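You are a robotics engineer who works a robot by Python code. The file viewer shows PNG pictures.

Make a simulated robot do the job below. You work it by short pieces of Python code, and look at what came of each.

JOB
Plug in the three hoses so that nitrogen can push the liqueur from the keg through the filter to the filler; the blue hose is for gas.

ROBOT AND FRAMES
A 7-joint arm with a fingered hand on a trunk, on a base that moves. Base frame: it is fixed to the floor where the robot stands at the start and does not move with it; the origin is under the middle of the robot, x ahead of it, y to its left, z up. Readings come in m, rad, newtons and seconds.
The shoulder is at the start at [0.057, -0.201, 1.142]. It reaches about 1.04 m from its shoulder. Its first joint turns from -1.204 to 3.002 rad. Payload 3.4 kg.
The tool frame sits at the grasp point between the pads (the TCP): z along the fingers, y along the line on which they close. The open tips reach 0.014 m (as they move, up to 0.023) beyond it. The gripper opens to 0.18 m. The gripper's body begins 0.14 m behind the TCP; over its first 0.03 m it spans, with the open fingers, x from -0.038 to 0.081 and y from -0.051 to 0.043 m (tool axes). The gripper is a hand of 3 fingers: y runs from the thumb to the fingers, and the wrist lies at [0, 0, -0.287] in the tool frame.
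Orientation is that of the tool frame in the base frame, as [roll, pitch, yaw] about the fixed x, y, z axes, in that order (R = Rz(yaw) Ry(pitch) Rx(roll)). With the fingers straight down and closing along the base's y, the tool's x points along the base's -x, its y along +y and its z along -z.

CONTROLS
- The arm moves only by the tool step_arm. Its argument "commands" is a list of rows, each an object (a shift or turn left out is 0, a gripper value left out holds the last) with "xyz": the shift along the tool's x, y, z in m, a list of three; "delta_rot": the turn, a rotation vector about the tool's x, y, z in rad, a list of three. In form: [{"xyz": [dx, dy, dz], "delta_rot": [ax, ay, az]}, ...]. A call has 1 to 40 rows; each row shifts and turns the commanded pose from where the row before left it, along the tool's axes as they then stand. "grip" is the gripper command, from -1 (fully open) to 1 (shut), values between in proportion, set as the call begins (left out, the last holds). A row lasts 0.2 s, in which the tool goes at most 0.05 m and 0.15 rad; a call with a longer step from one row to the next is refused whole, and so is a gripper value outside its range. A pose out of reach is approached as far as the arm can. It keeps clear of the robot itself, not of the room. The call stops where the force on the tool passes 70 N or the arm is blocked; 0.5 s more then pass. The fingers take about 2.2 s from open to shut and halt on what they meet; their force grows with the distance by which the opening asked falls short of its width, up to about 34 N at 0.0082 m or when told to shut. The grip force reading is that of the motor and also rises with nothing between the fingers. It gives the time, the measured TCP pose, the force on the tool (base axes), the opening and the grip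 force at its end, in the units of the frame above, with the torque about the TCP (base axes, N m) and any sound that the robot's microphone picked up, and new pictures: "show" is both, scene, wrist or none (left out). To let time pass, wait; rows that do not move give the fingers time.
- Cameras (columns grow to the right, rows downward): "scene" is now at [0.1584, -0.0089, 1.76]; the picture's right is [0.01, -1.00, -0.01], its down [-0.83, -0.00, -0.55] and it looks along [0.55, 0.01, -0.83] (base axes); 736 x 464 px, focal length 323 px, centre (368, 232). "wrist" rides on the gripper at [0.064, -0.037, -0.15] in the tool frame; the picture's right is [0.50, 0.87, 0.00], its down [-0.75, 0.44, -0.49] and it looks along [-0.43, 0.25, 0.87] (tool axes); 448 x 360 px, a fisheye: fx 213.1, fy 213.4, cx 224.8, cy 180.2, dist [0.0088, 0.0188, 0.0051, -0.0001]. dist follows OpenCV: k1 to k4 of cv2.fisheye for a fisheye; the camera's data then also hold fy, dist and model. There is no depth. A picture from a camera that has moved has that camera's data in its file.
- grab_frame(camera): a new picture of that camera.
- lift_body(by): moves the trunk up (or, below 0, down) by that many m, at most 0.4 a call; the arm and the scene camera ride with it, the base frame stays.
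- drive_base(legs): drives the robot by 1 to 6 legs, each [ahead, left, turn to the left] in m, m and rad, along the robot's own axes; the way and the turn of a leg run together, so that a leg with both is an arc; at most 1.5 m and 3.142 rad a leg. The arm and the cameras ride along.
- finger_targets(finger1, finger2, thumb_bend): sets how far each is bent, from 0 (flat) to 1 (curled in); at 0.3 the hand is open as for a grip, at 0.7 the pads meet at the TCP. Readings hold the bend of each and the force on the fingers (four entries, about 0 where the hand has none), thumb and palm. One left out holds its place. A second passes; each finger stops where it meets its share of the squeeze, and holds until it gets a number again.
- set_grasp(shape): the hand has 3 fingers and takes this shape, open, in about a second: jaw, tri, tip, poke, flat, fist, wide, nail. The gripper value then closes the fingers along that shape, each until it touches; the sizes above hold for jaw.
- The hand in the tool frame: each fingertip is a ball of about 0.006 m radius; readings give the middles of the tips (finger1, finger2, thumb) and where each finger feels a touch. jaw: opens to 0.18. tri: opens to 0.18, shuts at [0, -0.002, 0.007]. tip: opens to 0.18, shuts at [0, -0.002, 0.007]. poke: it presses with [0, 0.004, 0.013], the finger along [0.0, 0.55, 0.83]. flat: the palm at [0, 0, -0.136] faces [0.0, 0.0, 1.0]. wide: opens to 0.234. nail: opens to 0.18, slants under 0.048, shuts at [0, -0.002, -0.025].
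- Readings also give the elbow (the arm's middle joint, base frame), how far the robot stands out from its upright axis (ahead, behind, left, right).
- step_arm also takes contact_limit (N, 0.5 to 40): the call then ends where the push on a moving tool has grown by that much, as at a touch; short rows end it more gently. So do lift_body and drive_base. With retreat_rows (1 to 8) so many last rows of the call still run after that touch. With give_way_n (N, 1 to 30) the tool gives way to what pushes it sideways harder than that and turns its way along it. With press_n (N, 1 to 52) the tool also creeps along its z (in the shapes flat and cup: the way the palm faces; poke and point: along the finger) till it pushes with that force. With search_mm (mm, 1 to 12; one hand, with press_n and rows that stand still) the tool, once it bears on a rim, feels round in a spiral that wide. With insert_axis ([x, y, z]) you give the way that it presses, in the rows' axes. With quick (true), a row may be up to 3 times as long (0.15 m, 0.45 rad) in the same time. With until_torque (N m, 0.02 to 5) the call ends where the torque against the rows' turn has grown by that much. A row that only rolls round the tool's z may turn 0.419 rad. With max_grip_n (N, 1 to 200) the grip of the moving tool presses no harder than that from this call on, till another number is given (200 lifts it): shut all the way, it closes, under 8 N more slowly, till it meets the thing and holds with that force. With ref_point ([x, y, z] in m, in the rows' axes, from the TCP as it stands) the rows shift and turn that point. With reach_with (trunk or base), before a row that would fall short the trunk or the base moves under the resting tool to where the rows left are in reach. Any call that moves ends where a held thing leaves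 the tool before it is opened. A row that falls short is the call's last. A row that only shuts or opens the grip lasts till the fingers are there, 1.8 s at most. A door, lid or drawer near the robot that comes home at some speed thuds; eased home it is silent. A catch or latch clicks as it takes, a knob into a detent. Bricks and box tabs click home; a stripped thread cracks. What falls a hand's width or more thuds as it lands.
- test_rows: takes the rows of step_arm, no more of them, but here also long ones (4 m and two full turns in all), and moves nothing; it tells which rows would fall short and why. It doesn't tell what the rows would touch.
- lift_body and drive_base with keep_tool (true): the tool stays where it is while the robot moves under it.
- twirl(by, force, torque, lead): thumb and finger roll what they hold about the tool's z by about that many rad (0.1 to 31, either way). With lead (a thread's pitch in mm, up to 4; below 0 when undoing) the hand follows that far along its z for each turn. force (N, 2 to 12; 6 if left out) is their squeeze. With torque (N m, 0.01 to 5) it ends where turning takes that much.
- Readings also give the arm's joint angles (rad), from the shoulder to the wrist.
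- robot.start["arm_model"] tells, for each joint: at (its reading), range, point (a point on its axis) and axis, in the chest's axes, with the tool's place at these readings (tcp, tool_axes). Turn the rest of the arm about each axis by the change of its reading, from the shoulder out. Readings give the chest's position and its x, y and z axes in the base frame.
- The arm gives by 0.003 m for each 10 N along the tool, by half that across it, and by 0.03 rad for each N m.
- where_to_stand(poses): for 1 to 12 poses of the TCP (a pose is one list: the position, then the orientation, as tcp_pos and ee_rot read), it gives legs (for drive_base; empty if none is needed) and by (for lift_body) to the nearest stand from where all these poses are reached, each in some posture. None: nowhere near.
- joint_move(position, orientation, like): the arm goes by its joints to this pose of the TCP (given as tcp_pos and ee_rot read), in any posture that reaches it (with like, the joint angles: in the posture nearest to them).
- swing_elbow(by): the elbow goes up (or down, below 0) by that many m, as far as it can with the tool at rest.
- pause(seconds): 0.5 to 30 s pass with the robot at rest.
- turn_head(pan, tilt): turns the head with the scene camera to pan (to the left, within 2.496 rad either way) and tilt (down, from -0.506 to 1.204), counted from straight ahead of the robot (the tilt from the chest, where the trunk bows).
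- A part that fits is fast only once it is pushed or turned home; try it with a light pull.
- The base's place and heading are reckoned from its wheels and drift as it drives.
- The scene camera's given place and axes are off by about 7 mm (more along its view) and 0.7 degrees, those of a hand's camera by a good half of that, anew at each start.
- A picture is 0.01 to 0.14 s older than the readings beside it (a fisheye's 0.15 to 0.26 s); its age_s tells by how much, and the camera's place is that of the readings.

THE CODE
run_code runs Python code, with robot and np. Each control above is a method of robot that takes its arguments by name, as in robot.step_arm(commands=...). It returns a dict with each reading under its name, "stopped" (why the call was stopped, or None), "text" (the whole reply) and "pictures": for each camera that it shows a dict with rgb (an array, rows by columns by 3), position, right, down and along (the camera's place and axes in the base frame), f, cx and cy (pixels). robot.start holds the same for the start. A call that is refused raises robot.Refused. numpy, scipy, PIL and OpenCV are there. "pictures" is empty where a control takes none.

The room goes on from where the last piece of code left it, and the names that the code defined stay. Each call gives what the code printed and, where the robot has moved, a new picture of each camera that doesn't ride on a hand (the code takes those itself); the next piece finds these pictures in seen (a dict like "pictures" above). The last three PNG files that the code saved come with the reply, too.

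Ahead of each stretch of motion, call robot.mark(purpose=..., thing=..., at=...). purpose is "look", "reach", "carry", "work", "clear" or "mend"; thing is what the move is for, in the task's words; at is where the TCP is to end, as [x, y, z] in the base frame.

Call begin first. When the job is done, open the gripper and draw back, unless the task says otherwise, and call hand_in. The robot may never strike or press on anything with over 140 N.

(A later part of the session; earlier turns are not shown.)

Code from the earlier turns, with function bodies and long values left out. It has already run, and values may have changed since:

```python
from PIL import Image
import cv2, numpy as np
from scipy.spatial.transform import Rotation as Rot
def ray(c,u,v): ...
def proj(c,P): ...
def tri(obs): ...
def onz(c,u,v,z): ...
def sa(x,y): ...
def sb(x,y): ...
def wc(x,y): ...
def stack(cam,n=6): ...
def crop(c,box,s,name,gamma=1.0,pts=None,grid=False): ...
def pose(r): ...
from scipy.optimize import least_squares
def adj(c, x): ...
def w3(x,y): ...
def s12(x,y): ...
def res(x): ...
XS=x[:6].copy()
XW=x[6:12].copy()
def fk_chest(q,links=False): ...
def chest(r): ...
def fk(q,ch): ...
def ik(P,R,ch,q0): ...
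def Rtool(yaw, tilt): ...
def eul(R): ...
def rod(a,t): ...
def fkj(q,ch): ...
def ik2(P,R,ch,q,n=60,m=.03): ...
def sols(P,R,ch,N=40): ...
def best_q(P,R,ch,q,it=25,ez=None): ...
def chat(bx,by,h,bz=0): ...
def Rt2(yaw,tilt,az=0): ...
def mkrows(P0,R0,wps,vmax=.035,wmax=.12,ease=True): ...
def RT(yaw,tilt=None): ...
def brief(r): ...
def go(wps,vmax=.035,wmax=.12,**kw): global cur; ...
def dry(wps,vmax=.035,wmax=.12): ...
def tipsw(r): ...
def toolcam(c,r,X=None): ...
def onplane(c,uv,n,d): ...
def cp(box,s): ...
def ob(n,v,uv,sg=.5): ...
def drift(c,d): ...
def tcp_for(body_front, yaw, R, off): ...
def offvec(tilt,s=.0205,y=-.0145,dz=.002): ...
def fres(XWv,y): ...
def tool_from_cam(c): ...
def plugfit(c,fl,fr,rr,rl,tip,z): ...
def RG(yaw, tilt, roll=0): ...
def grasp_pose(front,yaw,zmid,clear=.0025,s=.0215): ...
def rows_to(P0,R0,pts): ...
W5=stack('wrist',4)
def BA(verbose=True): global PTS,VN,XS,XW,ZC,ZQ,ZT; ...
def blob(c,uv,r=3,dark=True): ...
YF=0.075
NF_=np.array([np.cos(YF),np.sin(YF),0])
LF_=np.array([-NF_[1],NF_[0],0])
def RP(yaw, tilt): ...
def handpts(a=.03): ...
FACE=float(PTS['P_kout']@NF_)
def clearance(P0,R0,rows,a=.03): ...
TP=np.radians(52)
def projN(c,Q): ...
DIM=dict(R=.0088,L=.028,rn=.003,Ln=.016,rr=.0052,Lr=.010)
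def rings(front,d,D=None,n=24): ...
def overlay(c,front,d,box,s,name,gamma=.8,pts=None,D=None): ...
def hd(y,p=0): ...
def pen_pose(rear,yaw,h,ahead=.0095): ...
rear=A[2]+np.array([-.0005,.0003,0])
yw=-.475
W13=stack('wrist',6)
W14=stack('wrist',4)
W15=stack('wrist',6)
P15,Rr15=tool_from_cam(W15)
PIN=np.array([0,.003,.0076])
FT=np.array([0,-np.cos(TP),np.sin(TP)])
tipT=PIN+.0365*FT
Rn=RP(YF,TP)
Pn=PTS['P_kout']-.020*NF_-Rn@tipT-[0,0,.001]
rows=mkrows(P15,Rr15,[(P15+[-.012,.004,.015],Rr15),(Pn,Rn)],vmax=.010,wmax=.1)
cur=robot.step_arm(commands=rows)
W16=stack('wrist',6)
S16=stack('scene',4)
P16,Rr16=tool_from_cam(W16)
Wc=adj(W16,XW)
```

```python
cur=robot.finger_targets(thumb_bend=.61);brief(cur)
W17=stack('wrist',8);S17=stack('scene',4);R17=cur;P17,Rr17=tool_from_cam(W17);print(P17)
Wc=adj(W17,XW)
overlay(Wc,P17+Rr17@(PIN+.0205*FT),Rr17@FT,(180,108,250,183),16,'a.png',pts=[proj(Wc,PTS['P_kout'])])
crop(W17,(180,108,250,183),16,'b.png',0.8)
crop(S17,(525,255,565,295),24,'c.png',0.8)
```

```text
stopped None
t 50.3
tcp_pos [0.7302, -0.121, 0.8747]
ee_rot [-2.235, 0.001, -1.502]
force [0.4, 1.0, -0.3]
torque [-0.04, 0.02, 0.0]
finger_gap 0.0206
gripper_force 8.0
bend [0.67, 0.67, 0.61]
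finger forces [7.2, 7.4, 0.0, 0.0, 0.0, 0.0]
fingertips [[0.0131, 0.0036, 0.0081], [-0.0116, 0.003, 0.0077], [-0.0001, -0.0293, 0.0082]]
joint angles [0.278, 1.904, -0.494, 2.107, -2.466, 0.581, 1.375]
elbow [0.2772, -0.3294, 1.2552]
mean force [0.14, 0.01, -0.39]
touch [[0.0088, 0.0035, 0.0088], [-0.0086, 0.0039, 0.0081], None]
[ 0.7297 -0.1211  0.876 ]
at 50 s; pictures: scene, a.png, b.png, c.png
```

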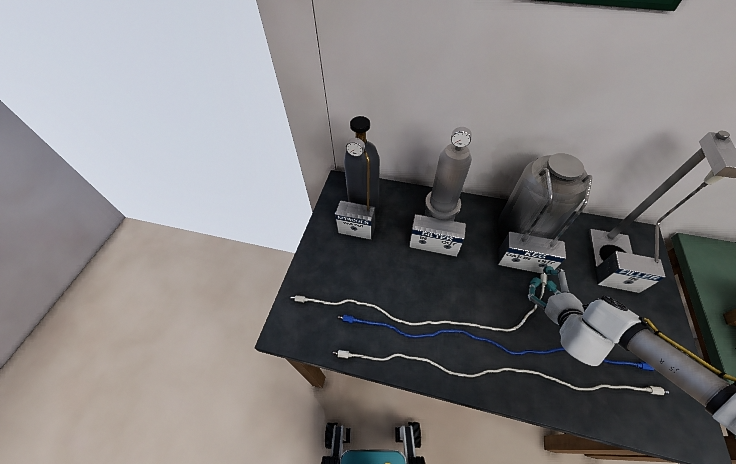

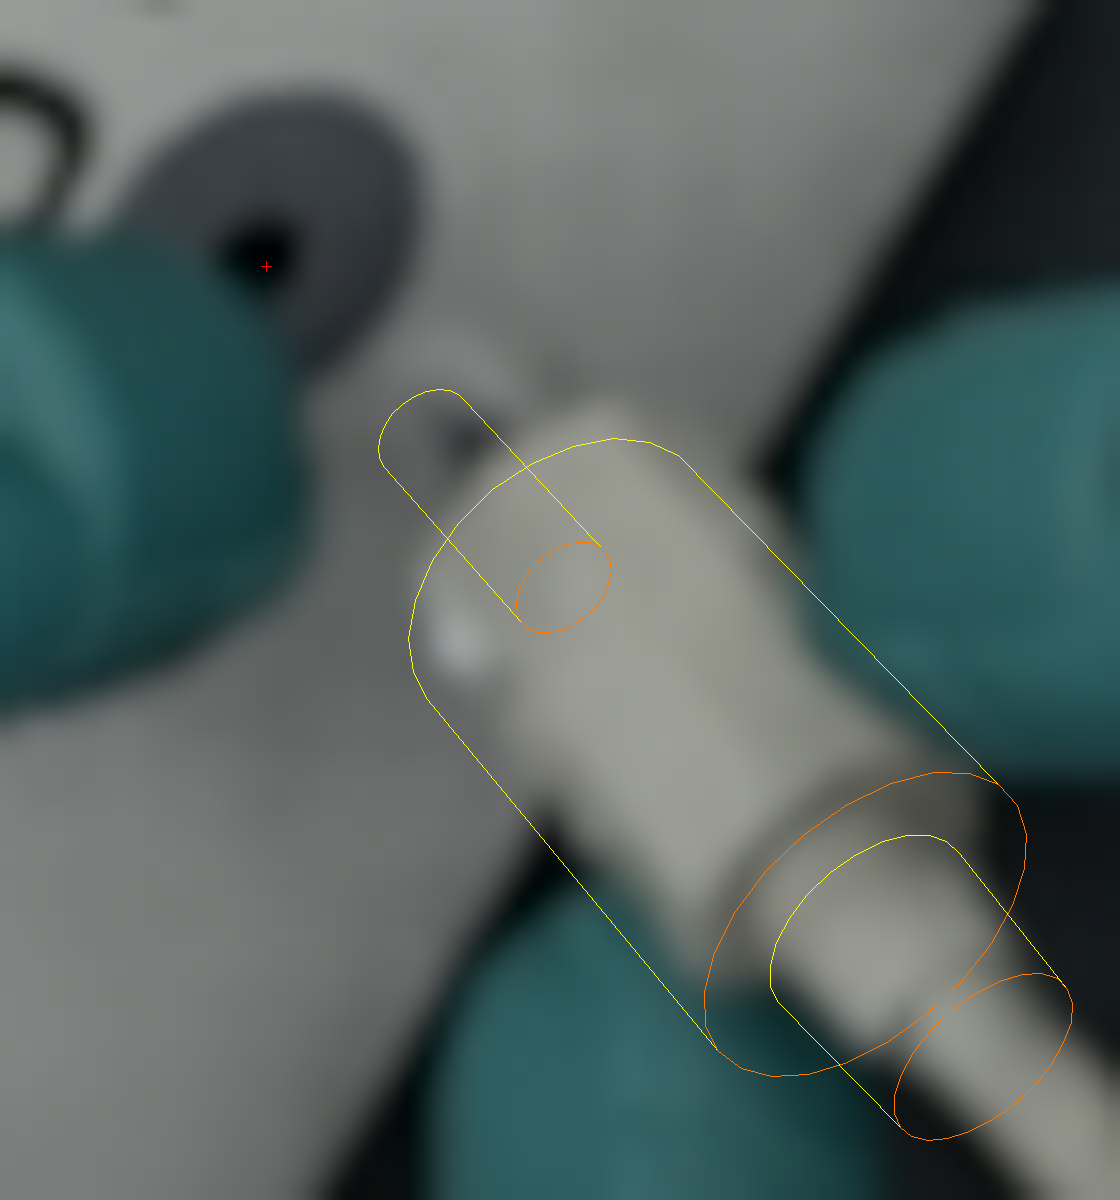

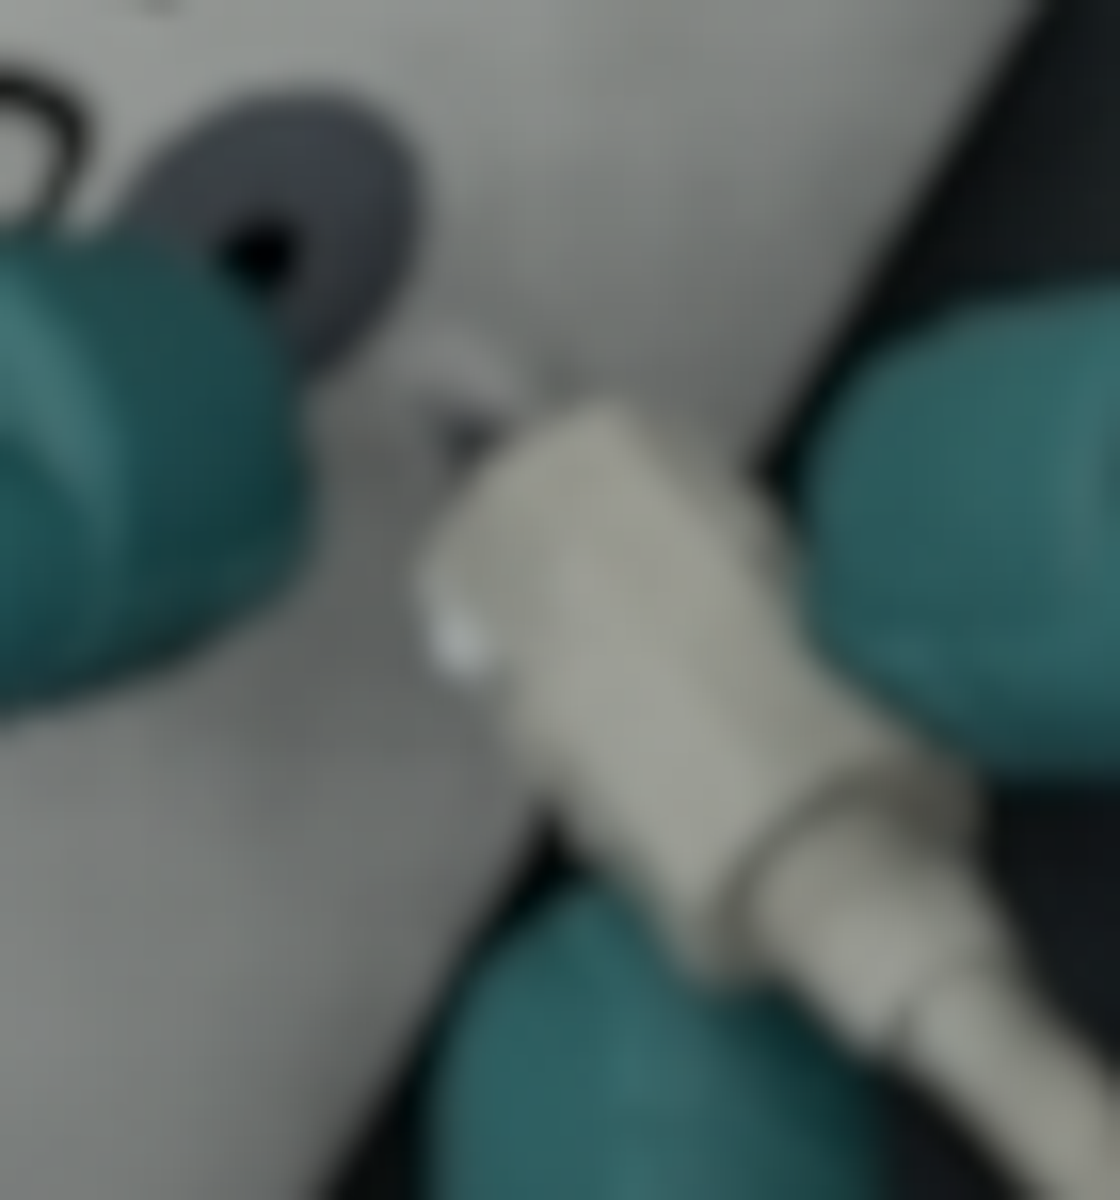

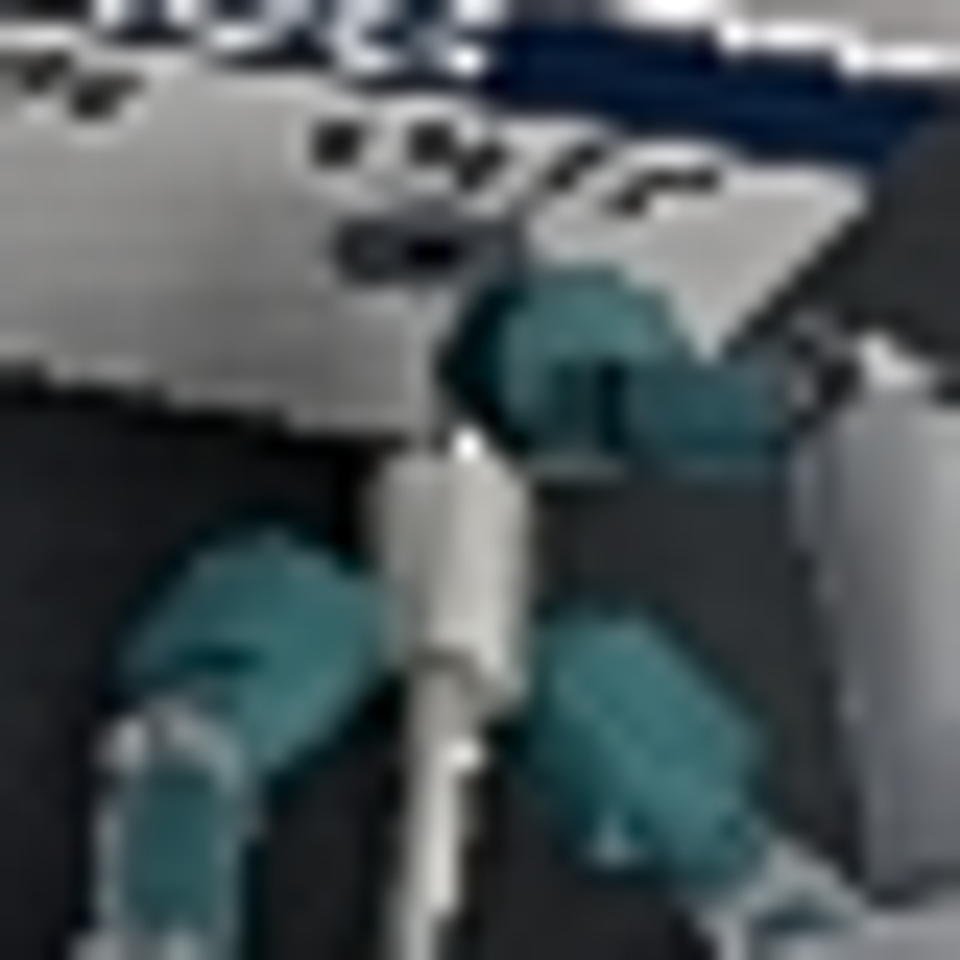

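```python
def octo(front,d,roll=0,D=None):
    D=D or DIM;d=np.array(d)/np.linalg.norm(d);u=np.cross(d,[0,0,1.]);u/=np.linalg.norm(u);v=np.cross(u,d)
    t=np.radians(22.5+45*np.arange(8))+roll
    ring=D['R']*(np.outer(np.cos(t),u)+np.outer(np.sin(t),v))
    return np.array(front)+ring,np.array(front)-D['L']*d+ring
def overlay(c,front,d,box,s,name,gamma=.8,pts=None,D=None,roll=0):
    a=crop(c,box,s,None,gamma,pts);f=lambda X:((projN(c,X)+.5-box[:2])*s).astype(np.int32)
    rg=rings(front,d,D)
    for A,B in(rg[0],rg[2]):
        cv2.polylines(a,[cv2.convexHull(np.vstack([f(A),f(B)]))],True,(255,255,0),1)
    cv2.polylines(a,[f(rg[2][1])],True,(255,120,0),1)
    F,B=octo(front,d,roll,D);pf,pb=f(F),f(B);ctr=np.array(front)
    cv2.polylines(a,[pb],True,(255,120,0),1)
    for i in range(8):
        j=(i+1)%8;m=.5*(F[i]+F[j])
        if (m-ctr)@(c['position']-m)>0:cv2.polylines(a,[np.array([pf[i],pf[j],pb[j],pb[i]])],True,(255,255,0),1)
    if name:Image.fromarray(a).save(name)
    return a
DIM.update(R=.0093,L=.029,rr=.0057,Lr=.010,Ln=.016,rn=.003)
overlay(adj(W5,XW+VN['W5']),[.6222,-.2508,.829],hd(-1.37),(185,100,245,175),16,'c.png')
a=crop(W14,(195,125,265,195),16,'b.png',.8)
a=crop(W13,(210,130,280,200),16,'a.png',.8)
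```

```text
at 50 s; pictures: c.png, b.png, a.png
```

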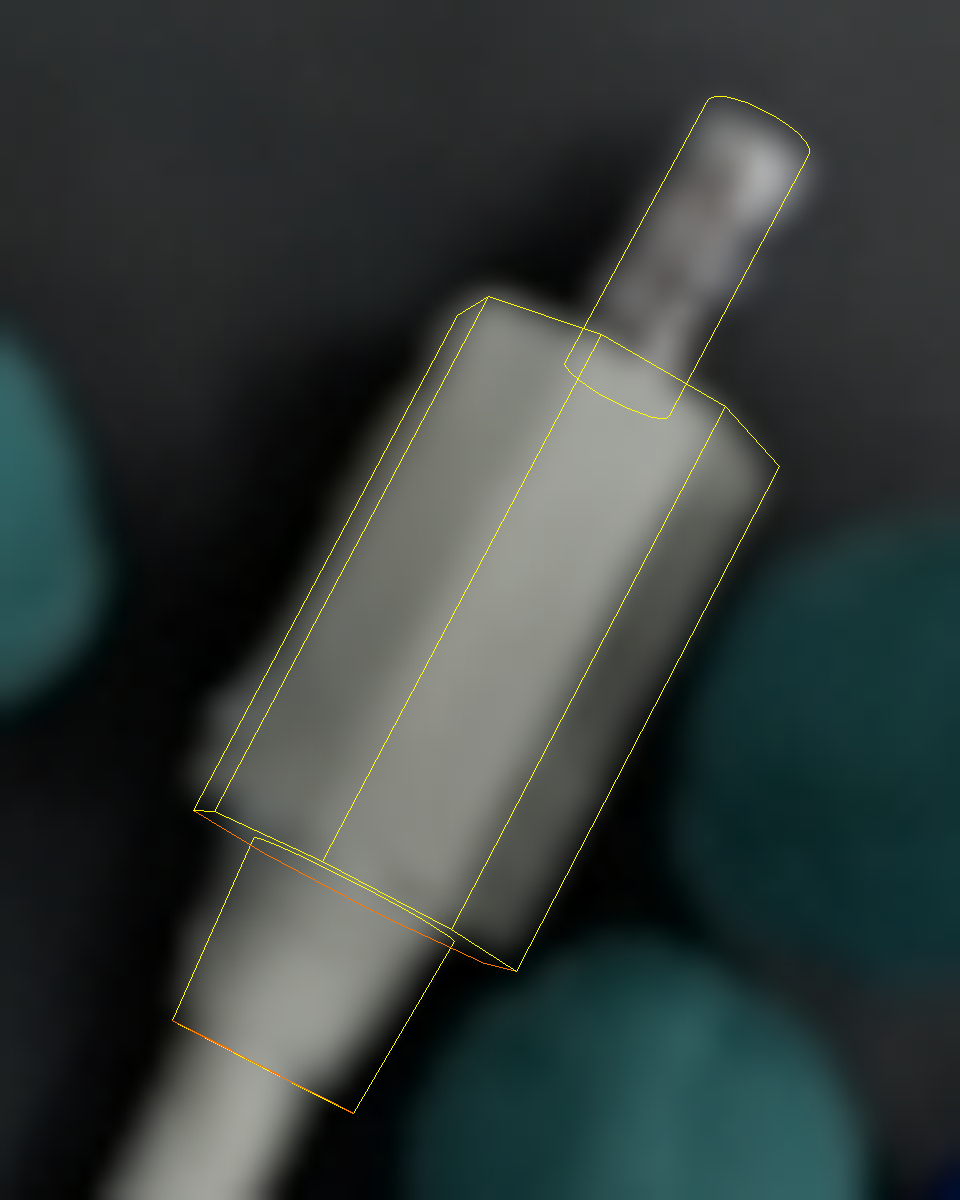

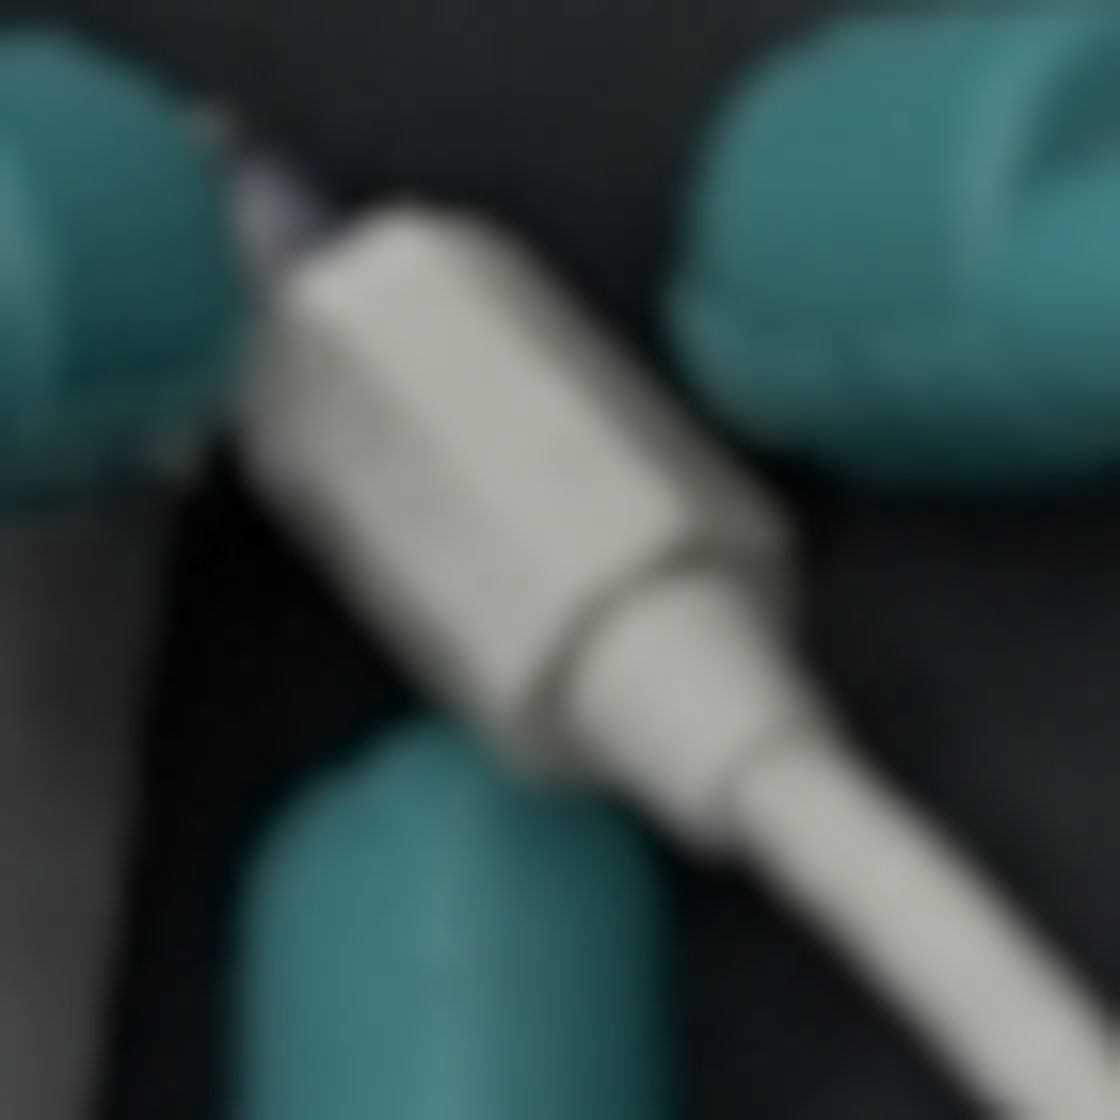

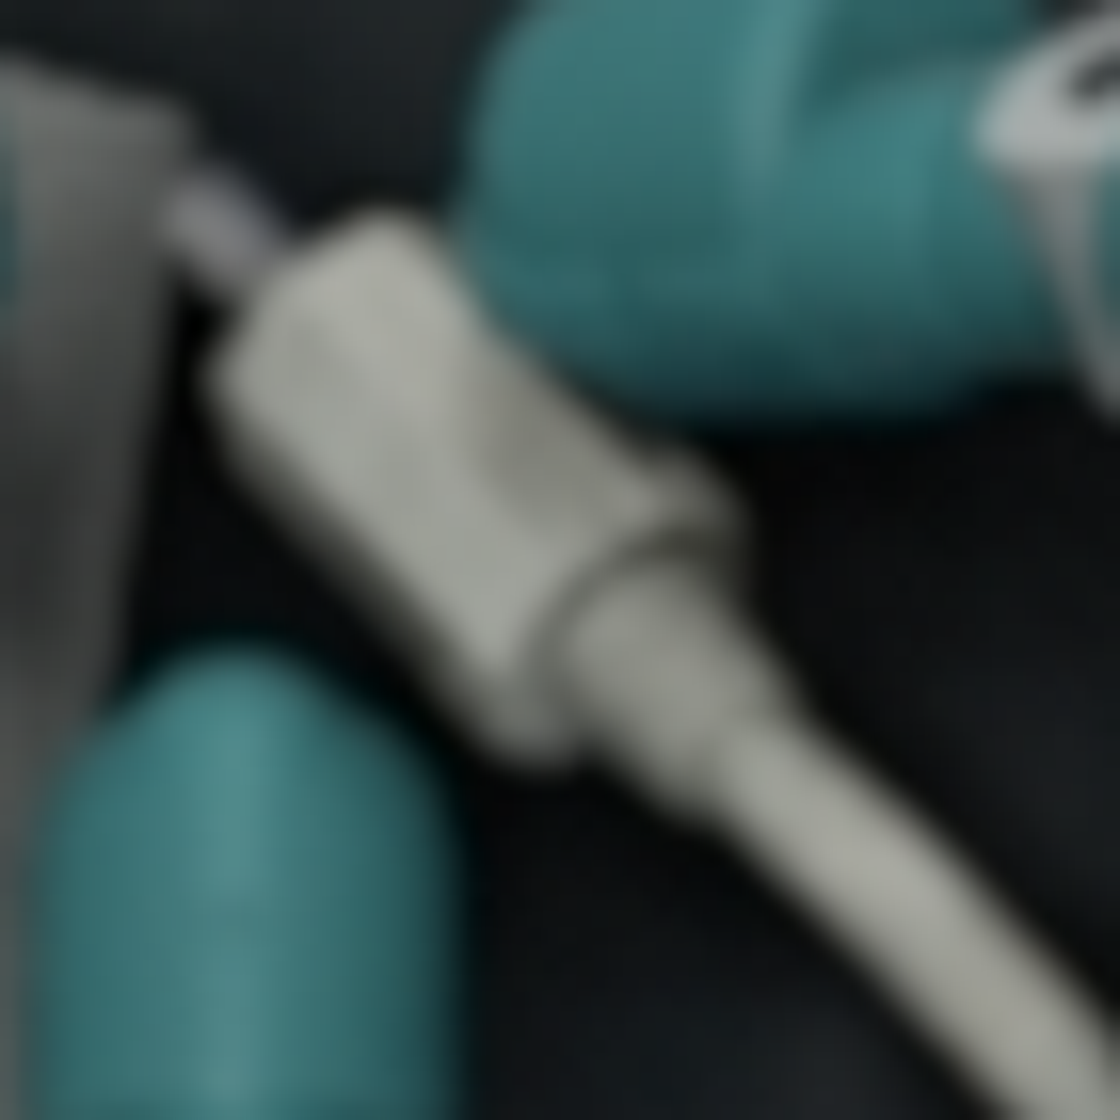

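```python
DIM.update(R=.0092,L=.028,rr=.0058,Lr=.010,Ln=.0152,rn=.003)
def feats(front,d,roll=0):
    d=np.array(d)/np.linalg.norm(d);F,B=octo(front,d,roll)
    return np.array([F[0],F[2],front-DIM['L']*d,front-(DIM['L']+DIM['Lr'])*d,front+DIM['Ln']*d])
def fitplug(c,obs,sg,x0,prior):
    def r(x):
        q=projN(c,feats(x[:3],hd(x[3],x[4]),x[5]));e=[]
        for i,o in enumerate(obs):
            if o is not None:e+=list((q[i]-o)/sg[i])
        return np.r_[e,prior(x)]
    s=least_squares(r,x0,x_scale=[.001]*3+[.03]*3);sd=np.sqrt(np.diag(np.linalg.inv(s.jac.T@s.jac)))
    return s.x,sd,s.fun
k14=cp((195,125),16);k17=cp((180,108),16)
C14=adj(W14,XW)
o14=[k14(410,203),k14(243,380),k14(660,665),k14(778,797),None]
x14,sd,fun=fitplug(C14,o14,[.5,.5,.6,.5,.6],[.768,-.144,.828,-.475,0,0],lambda x:[(x[2]-.8282)/.0003,x[4]/.003,x[5]/.03]);print(x14,sd,fun.round(1))
overlay(C14,x14[:3],hd(x14[3],x14[4]),(195,125,265,195),16,'b.png',roll=x14[5])
C17=adj(W17,XW);pin=P17+Rr17@np.array([.0004,.0036,.008])
def offaxis(x,p):
    d=hd(x[3],x[4]);v=p-x[:3];v=v-(v@d)*d;return v
o17=[k17(605,398),k17(418,562),k17(848,892),k17(968,1022),k17(450,372)]
x17,sd,fun=fitplug(C17,o17,[.5,.5,.6,.5,.8],np.r_[pin+.02*NF_,YF,0,0],lambda x:np.r_[offaxis(x,pin)/.0008,x[4]/.1,(x[3]-YF)/.1,x[5]/.1]);print(x17,sd,fun.round(1),pin)
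overlay(C17,x17[:3],hd(x17[3],x17[4]),(180,108,250,183),16,'a.png',roll=x17[5],pts=[proj(C17,PTS['P_kout']-k*NF_) for k in(0,.01,.02)])
Sc=adj(S17,XS)
overlay(Sc,x17[:3],hd(x17[3],x17[4]),(525,255,565,295),24,'c.png',pts=[proj(Sc,PTS['P_kout'])])
tp=x17[:3]+DIM['Ln']*hd(x17[3],x17[4]);e=PTS['P_kout']-tp;print(e@NF_,e@LF_,e[2],'s',(x17[:3]-pin)@NF_)
```

```text
[ 0.7692 -0.144   0.8282 -0.4826  0.      0.0105] [0.0004 0.0003 0.0003 0.0144 0.003  0.0282] [ 0.4  0.6 -0.6 -0.5  0.4  0.1 -0.2 -0.2  0.   0.   0.3]
[ 0.7556 -0.122   0.8695 -0.0157  0.0572 -0.002 ] [0.0006 0.0005 0.0007 0.0159 0.0214 0.0531] [ 0.3  0.5  0.8  0.4  0.3 -0.9 -0.8  0.2 -1.1 -0.2  0.   0.6 -0.   0.6
 -0.9 -0. ] [ 0.7338 -0.1211  0.8683]
0.019736289200464833 0.003979519930415313 -0.0011244485477591715 s 0.02165264167767098
at 50 s; pictures: b.png, a.png, c.png
```

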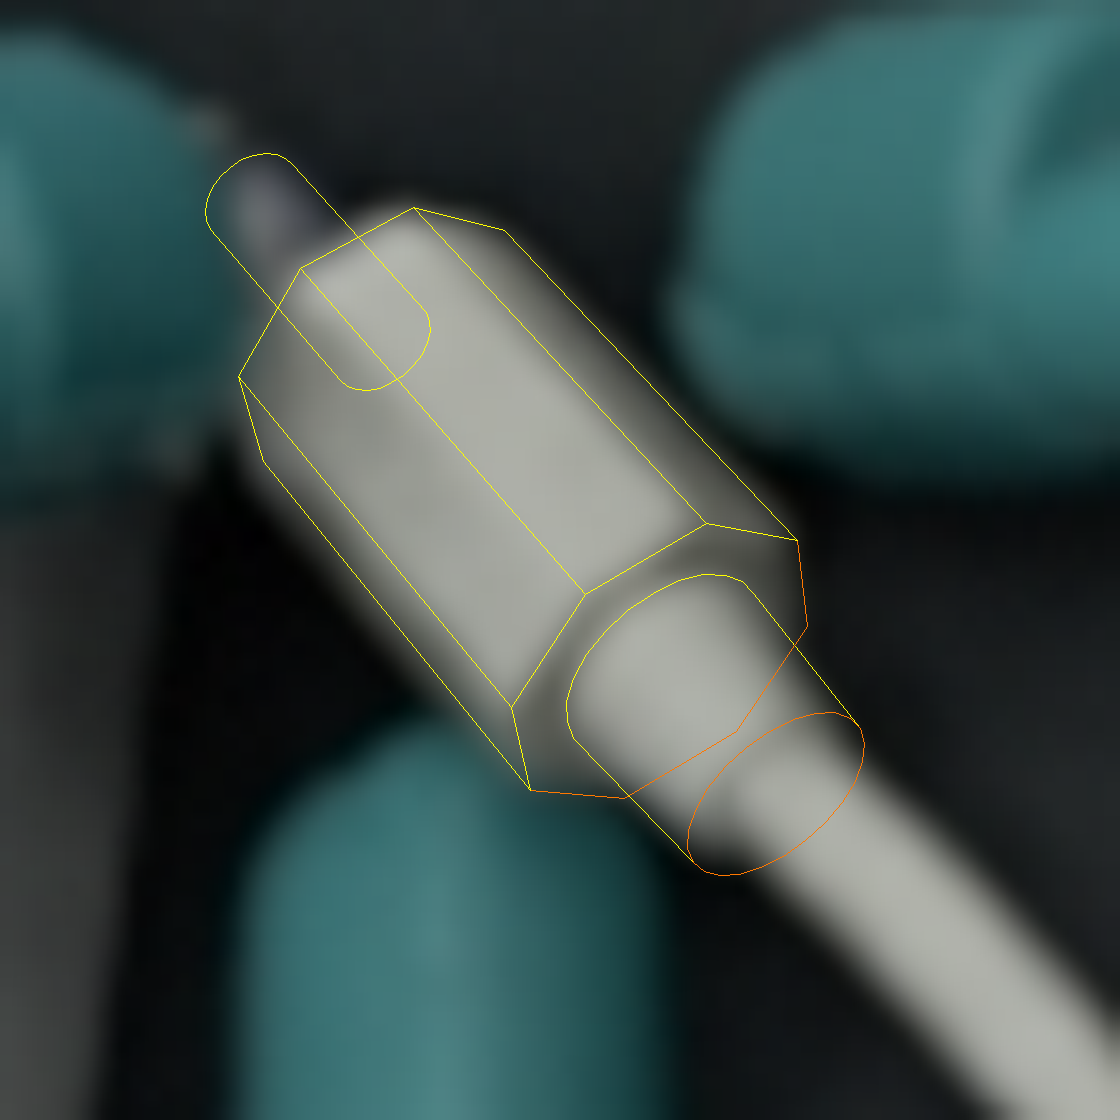

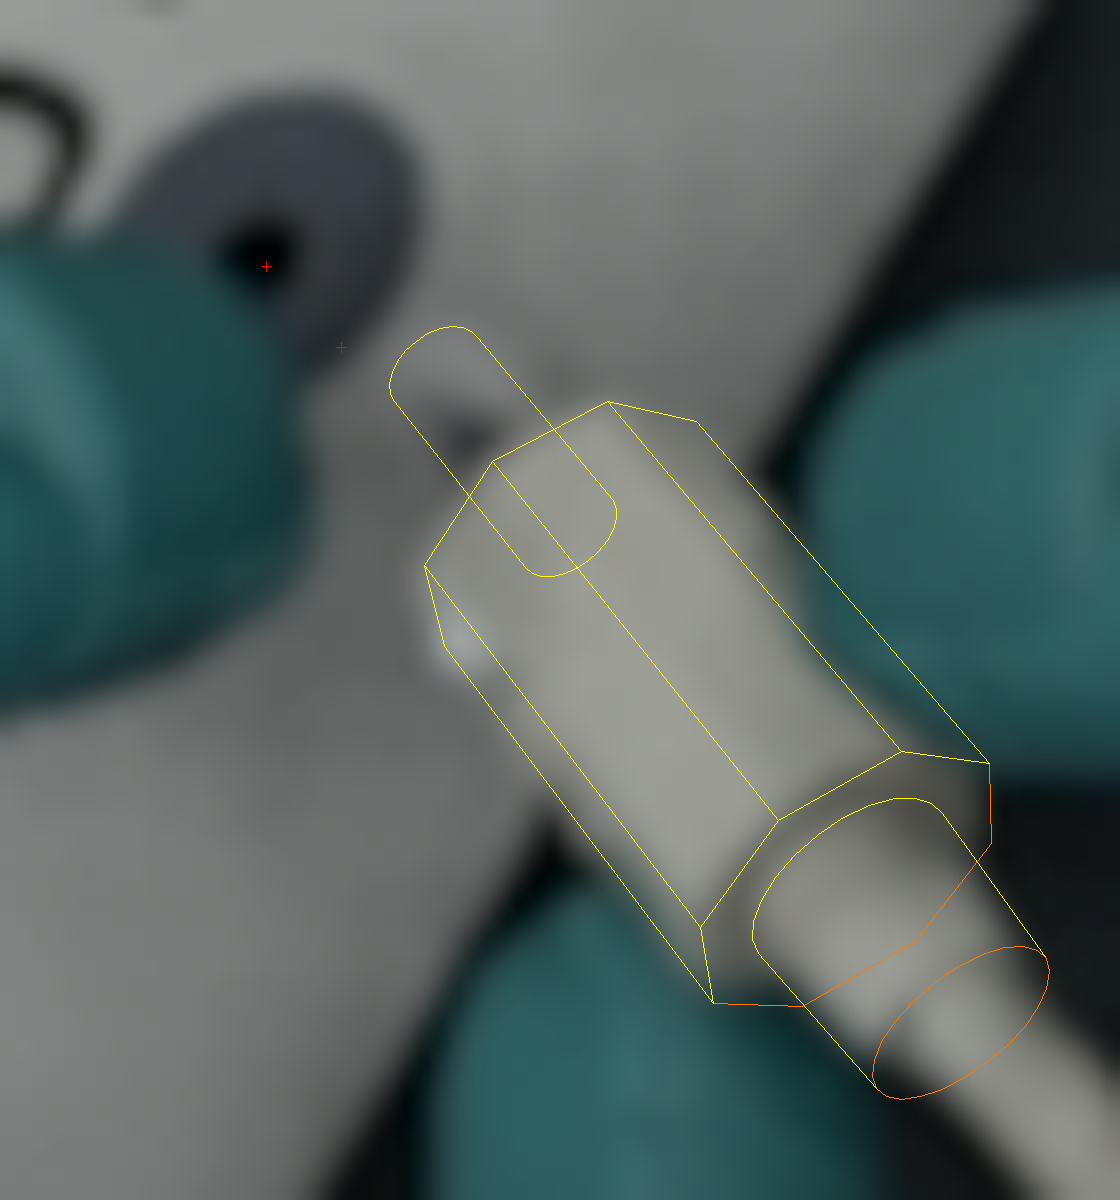

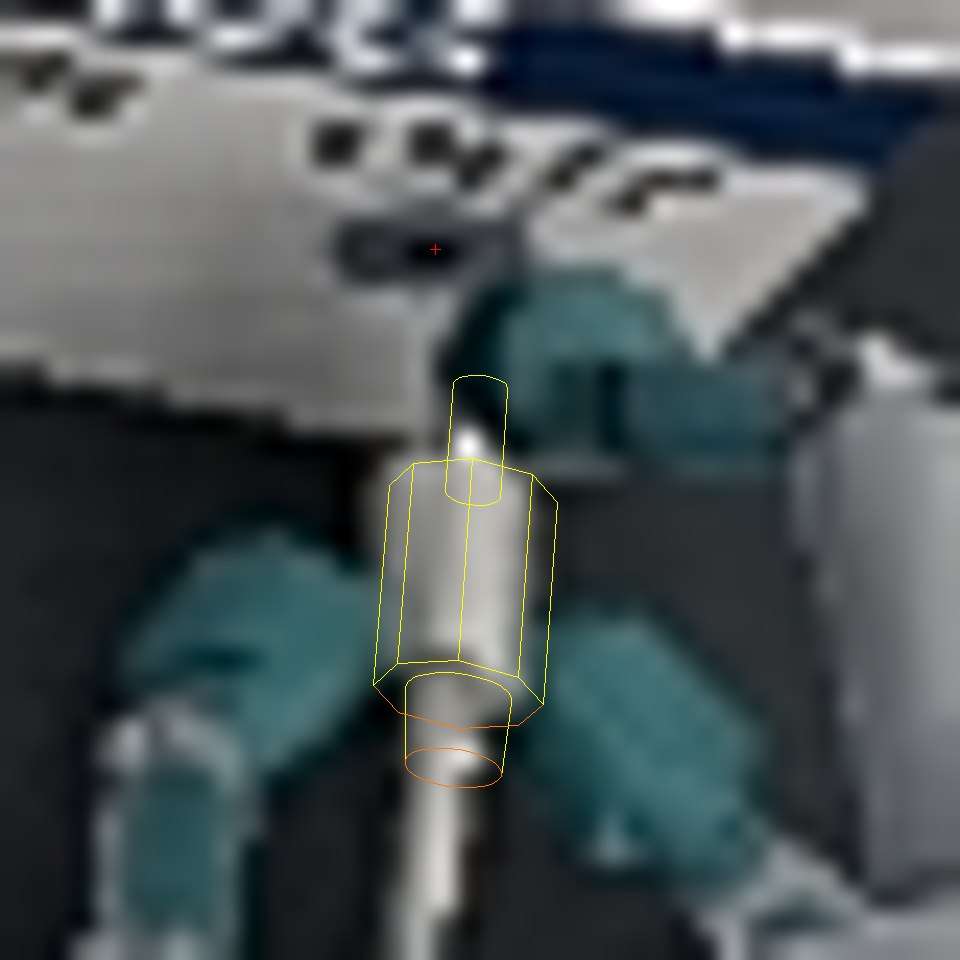

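```python
def aim(P,R,tip,d,port,gap):
    ax=np.cross(d,NF_);dR=Rot.from_rotvec(ax/np.linalg.norm(ax)*np.arcsin(np.linalg.norm(ax))).as_matrix()
    Rn=dR@R;tT=R.T@(tip-P);return port-gap*NF_-Rn@tT,Rn,tT
o,v=ray(C17,*proj(C17,tp));tp2=tp+.0008*v
o,v=ray(C17,*blob(W16,cp((165,95),12)(379,355),3));hole=onplane(adj(W16,XW),blob(W16,cp((165,95),12)(379,355),3),NF_,FACE);print(hole,PTS['P_kout'])
Pn,Rn,tipT=aim(P17,Rr17,tp2,hd(-.008,.04),hole,.003);print(Pn,tipT)
cur=robot.step_arm(commands=mkrows(P17,Rr17,[(Pn,Rn)],vmax=.006,wmax=.04));brief(cur)
W18=stack('wrist',8);S18=stack('scene',4);P18,Rr18=tool_from_cam(W18);print(P18,P18+Rr18@tipT)
C18=adj(W18,XW);dT=Rr17.T@hd(-.008,.04)
overlay(C18,P18+Rr18@(tipT-DIM['Ln']*dT),Rr18@dT,(180,108,250,183),16,'a.png',pts=[proj(C18,hole-k*NF_) for k in(0,.003)],gamma=.6)
crop(W18,(188,115,228,155),26,'b.png',0.5)
Sc=adj(S18,XS)
overlay(Sc,P18+Rr18@(tipT-DIM['Ln']*dT),Rr18@dT,(525,255,565,295),24,'c.png',pts=[proj(Sc,PTS['P_kout'])])
```

```text
[ 0.7898 -0.1168  0.8699] [ 0.7902 -0.1168  0.8693]
[ 0.7455 -0.1196  0.8777] [ 0.0038 -0.0207  0.0364]
stopped None
t 52.1
tcp_pos [0.7469, -0.1187, 0.8774]
ee_rot [-2.276, 0.002, -1.418]
force [-0.3, 0.8, -0.9]
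torque [0.01, 0.02, -0.01]
finger_gap 0.0203
gripper_force 7.2
bend [0.67, 0.67, 0.61]
finger forces [7.3, 7.3, 0.1, 0.0, 0.1, 0.0]
fingertips [[0.0129, 0.0043, 0.0083], [-0.0116, 0.003, 0.0077], [-0.0001, -0.0293, 0.0082]]
joint angles [0.129, 1.976, -0.407, 1.991, -2.278, 0.398, 1.199]
elbow [0.2909, -0.3097, 1.282]
touch [[0.0089, 0.004, 0.009], [-0.0091, 0.0026, 0.0077], None]
joints allow a turn about the tool's z of [2.269, -5.061]
[ 0.7469 -0.1196  0.8773] [ 0.7881 -0.117   0.8695]
at 54 s; pictures: scene, a.png, b.png, c.png
```

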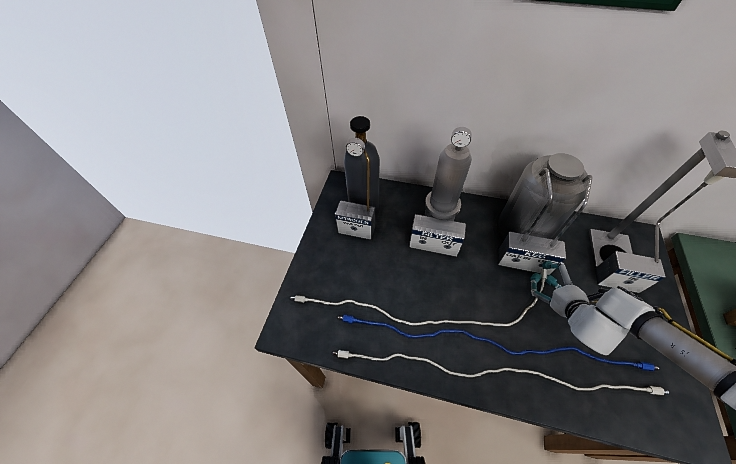

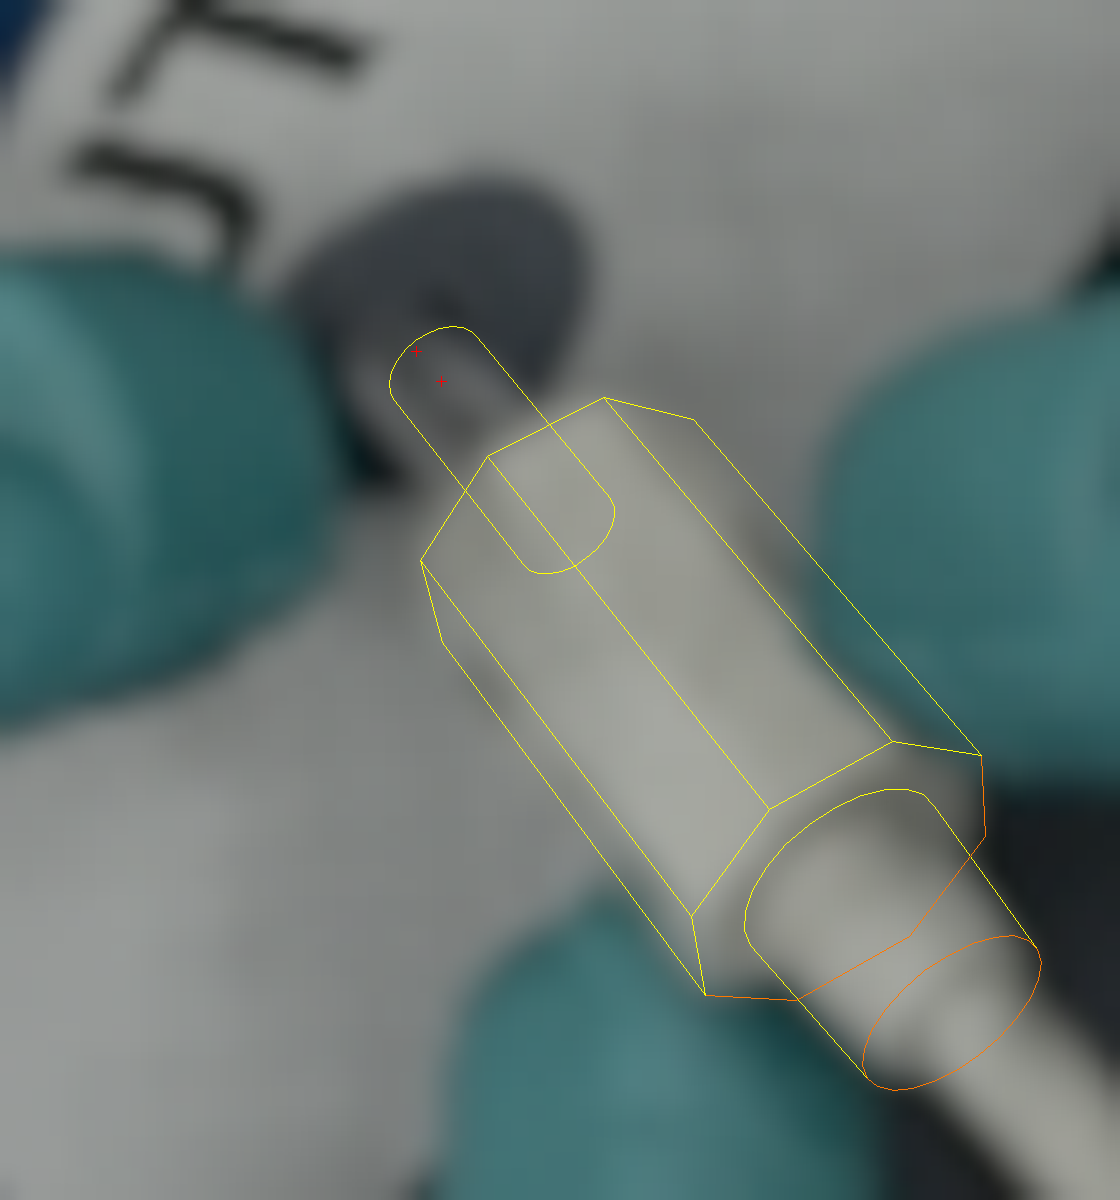

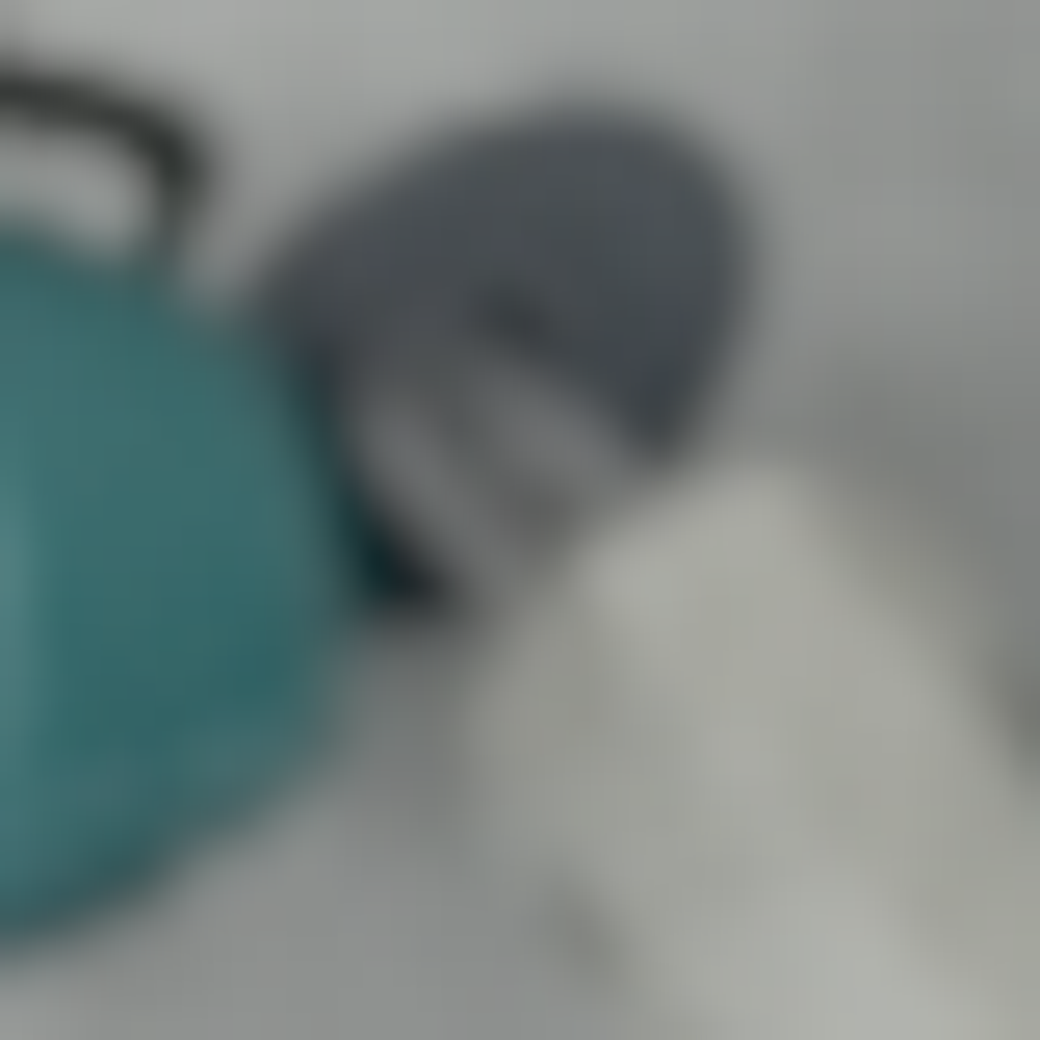

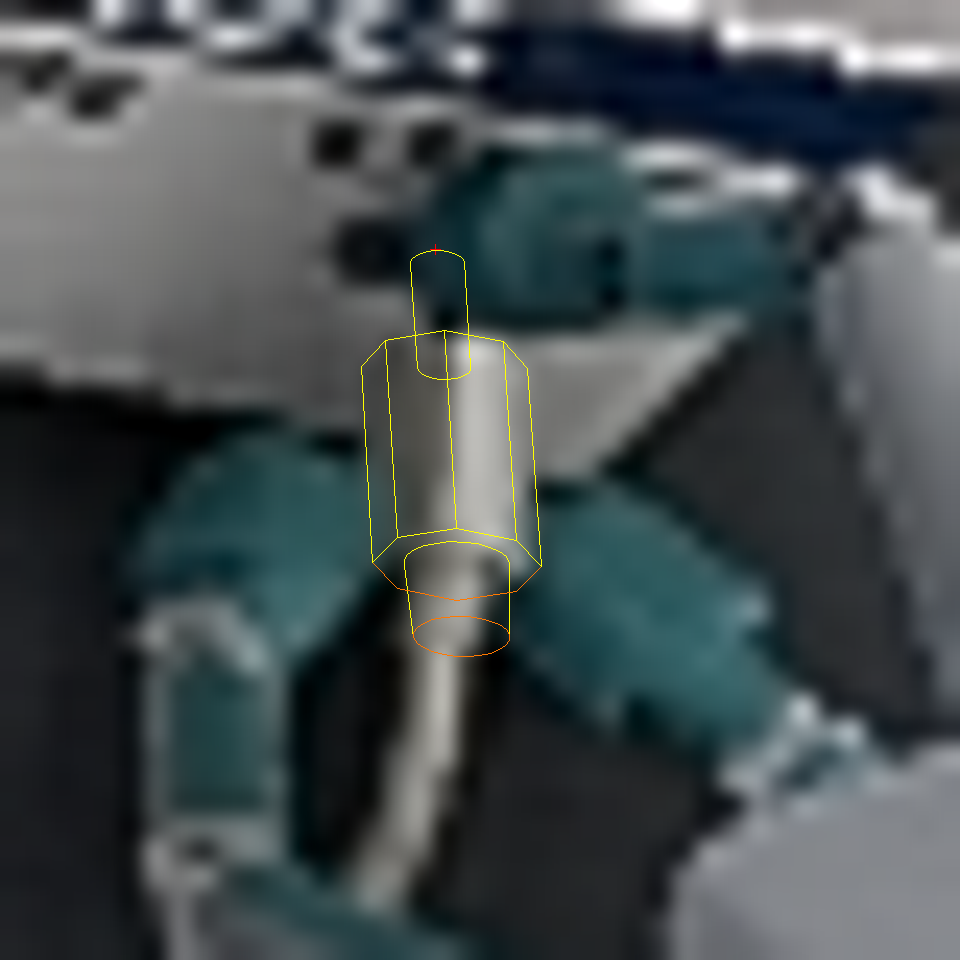

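```python
robot.mark(purpose='work',thing='push the white hose plug into the keg OUT port',at=[.763,-.118,.877])
c=-.0005*LF_-np.array([0,0,.0003])
pts=[(P18+c+.001*k*NF_,Rr18) for k in range(0,8)]
cur=robot.step_arm(commands=rows_to(P18,Rr18,pts),contact_limit=2.5);print(cur['text'])
W19=stack('wrist',6);P19,Rr19=tool_from_cam(W19);print((P19-P18)@NF_,(P19-P18)@LF_,(P19-P18)[2])
C19=adj(W19,XW)
overlay(C19,P19+Rr19@(tipT-DIM['Ln']*dT),Rr19@dT,(180,108,250,183),16,'a.png',pts=[proj(C19,hole)],gamma=.6)
crop(W19,(188,115,228,155),26,'b.png',0.5)
```

```text
t: 56.2
tcp_pos: [0.7476, -0.1199, 0.8759]
ee_rot: [-2.278, 0.005, -1.416]
force: [-1.2, 0.1, 0.6]
torque: [0.0, 0.02, 0.03]
finger_gap: 0.0212
gripper_force: 7.3
shape: fingers
bend: [0.67, 0.67, 0.61]
finger forces: [7.4, 7.7, 0.0, 0.0, 0.0, 0.0]
fingertips: [[0.013, 0.0052, 0.0086], [-0.0116, 0.003, 0.0077], [-0.0001, -0.0293, 0.0082]]
touch: [[0.0094, 0.0048, 0.008], [-0.0084, 0.0047, 0.0078], -]
joint angles: [0.101, 1.986, -0.389, 1.984, -2.283, 0.389, 1.216]
elbow: [0.2924, -0.3098, 1.2843]
joints allow a turn about the tool's z of: [2.269, -5.061]
trunk travel left (down, up): [-0.249, 0.293]
robot x, y, heading: [0.0369, 0.1919, 0.309]
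stands out: [0.615, 0.268, 0.263, 0.642]
chest position: [0.0773, 0.2013, 1.1434]
chest axes: [[0.9445, 0.303, -0.1266], [-0.3047, 0.9524, 0.006], [0.1224, 0.0329, 0.9919]]
head pan, tilt: [0.007, 0.981]
stopped in row 7: the force on the tool changed by as much as was asked; the commanded pose now lies on the row's line, as far along as the tool got
0.0018793060741583141 0.00044016779121383516 -0.0011763780932787515
at 56 s; pictures: scene, a.png, b.png
```

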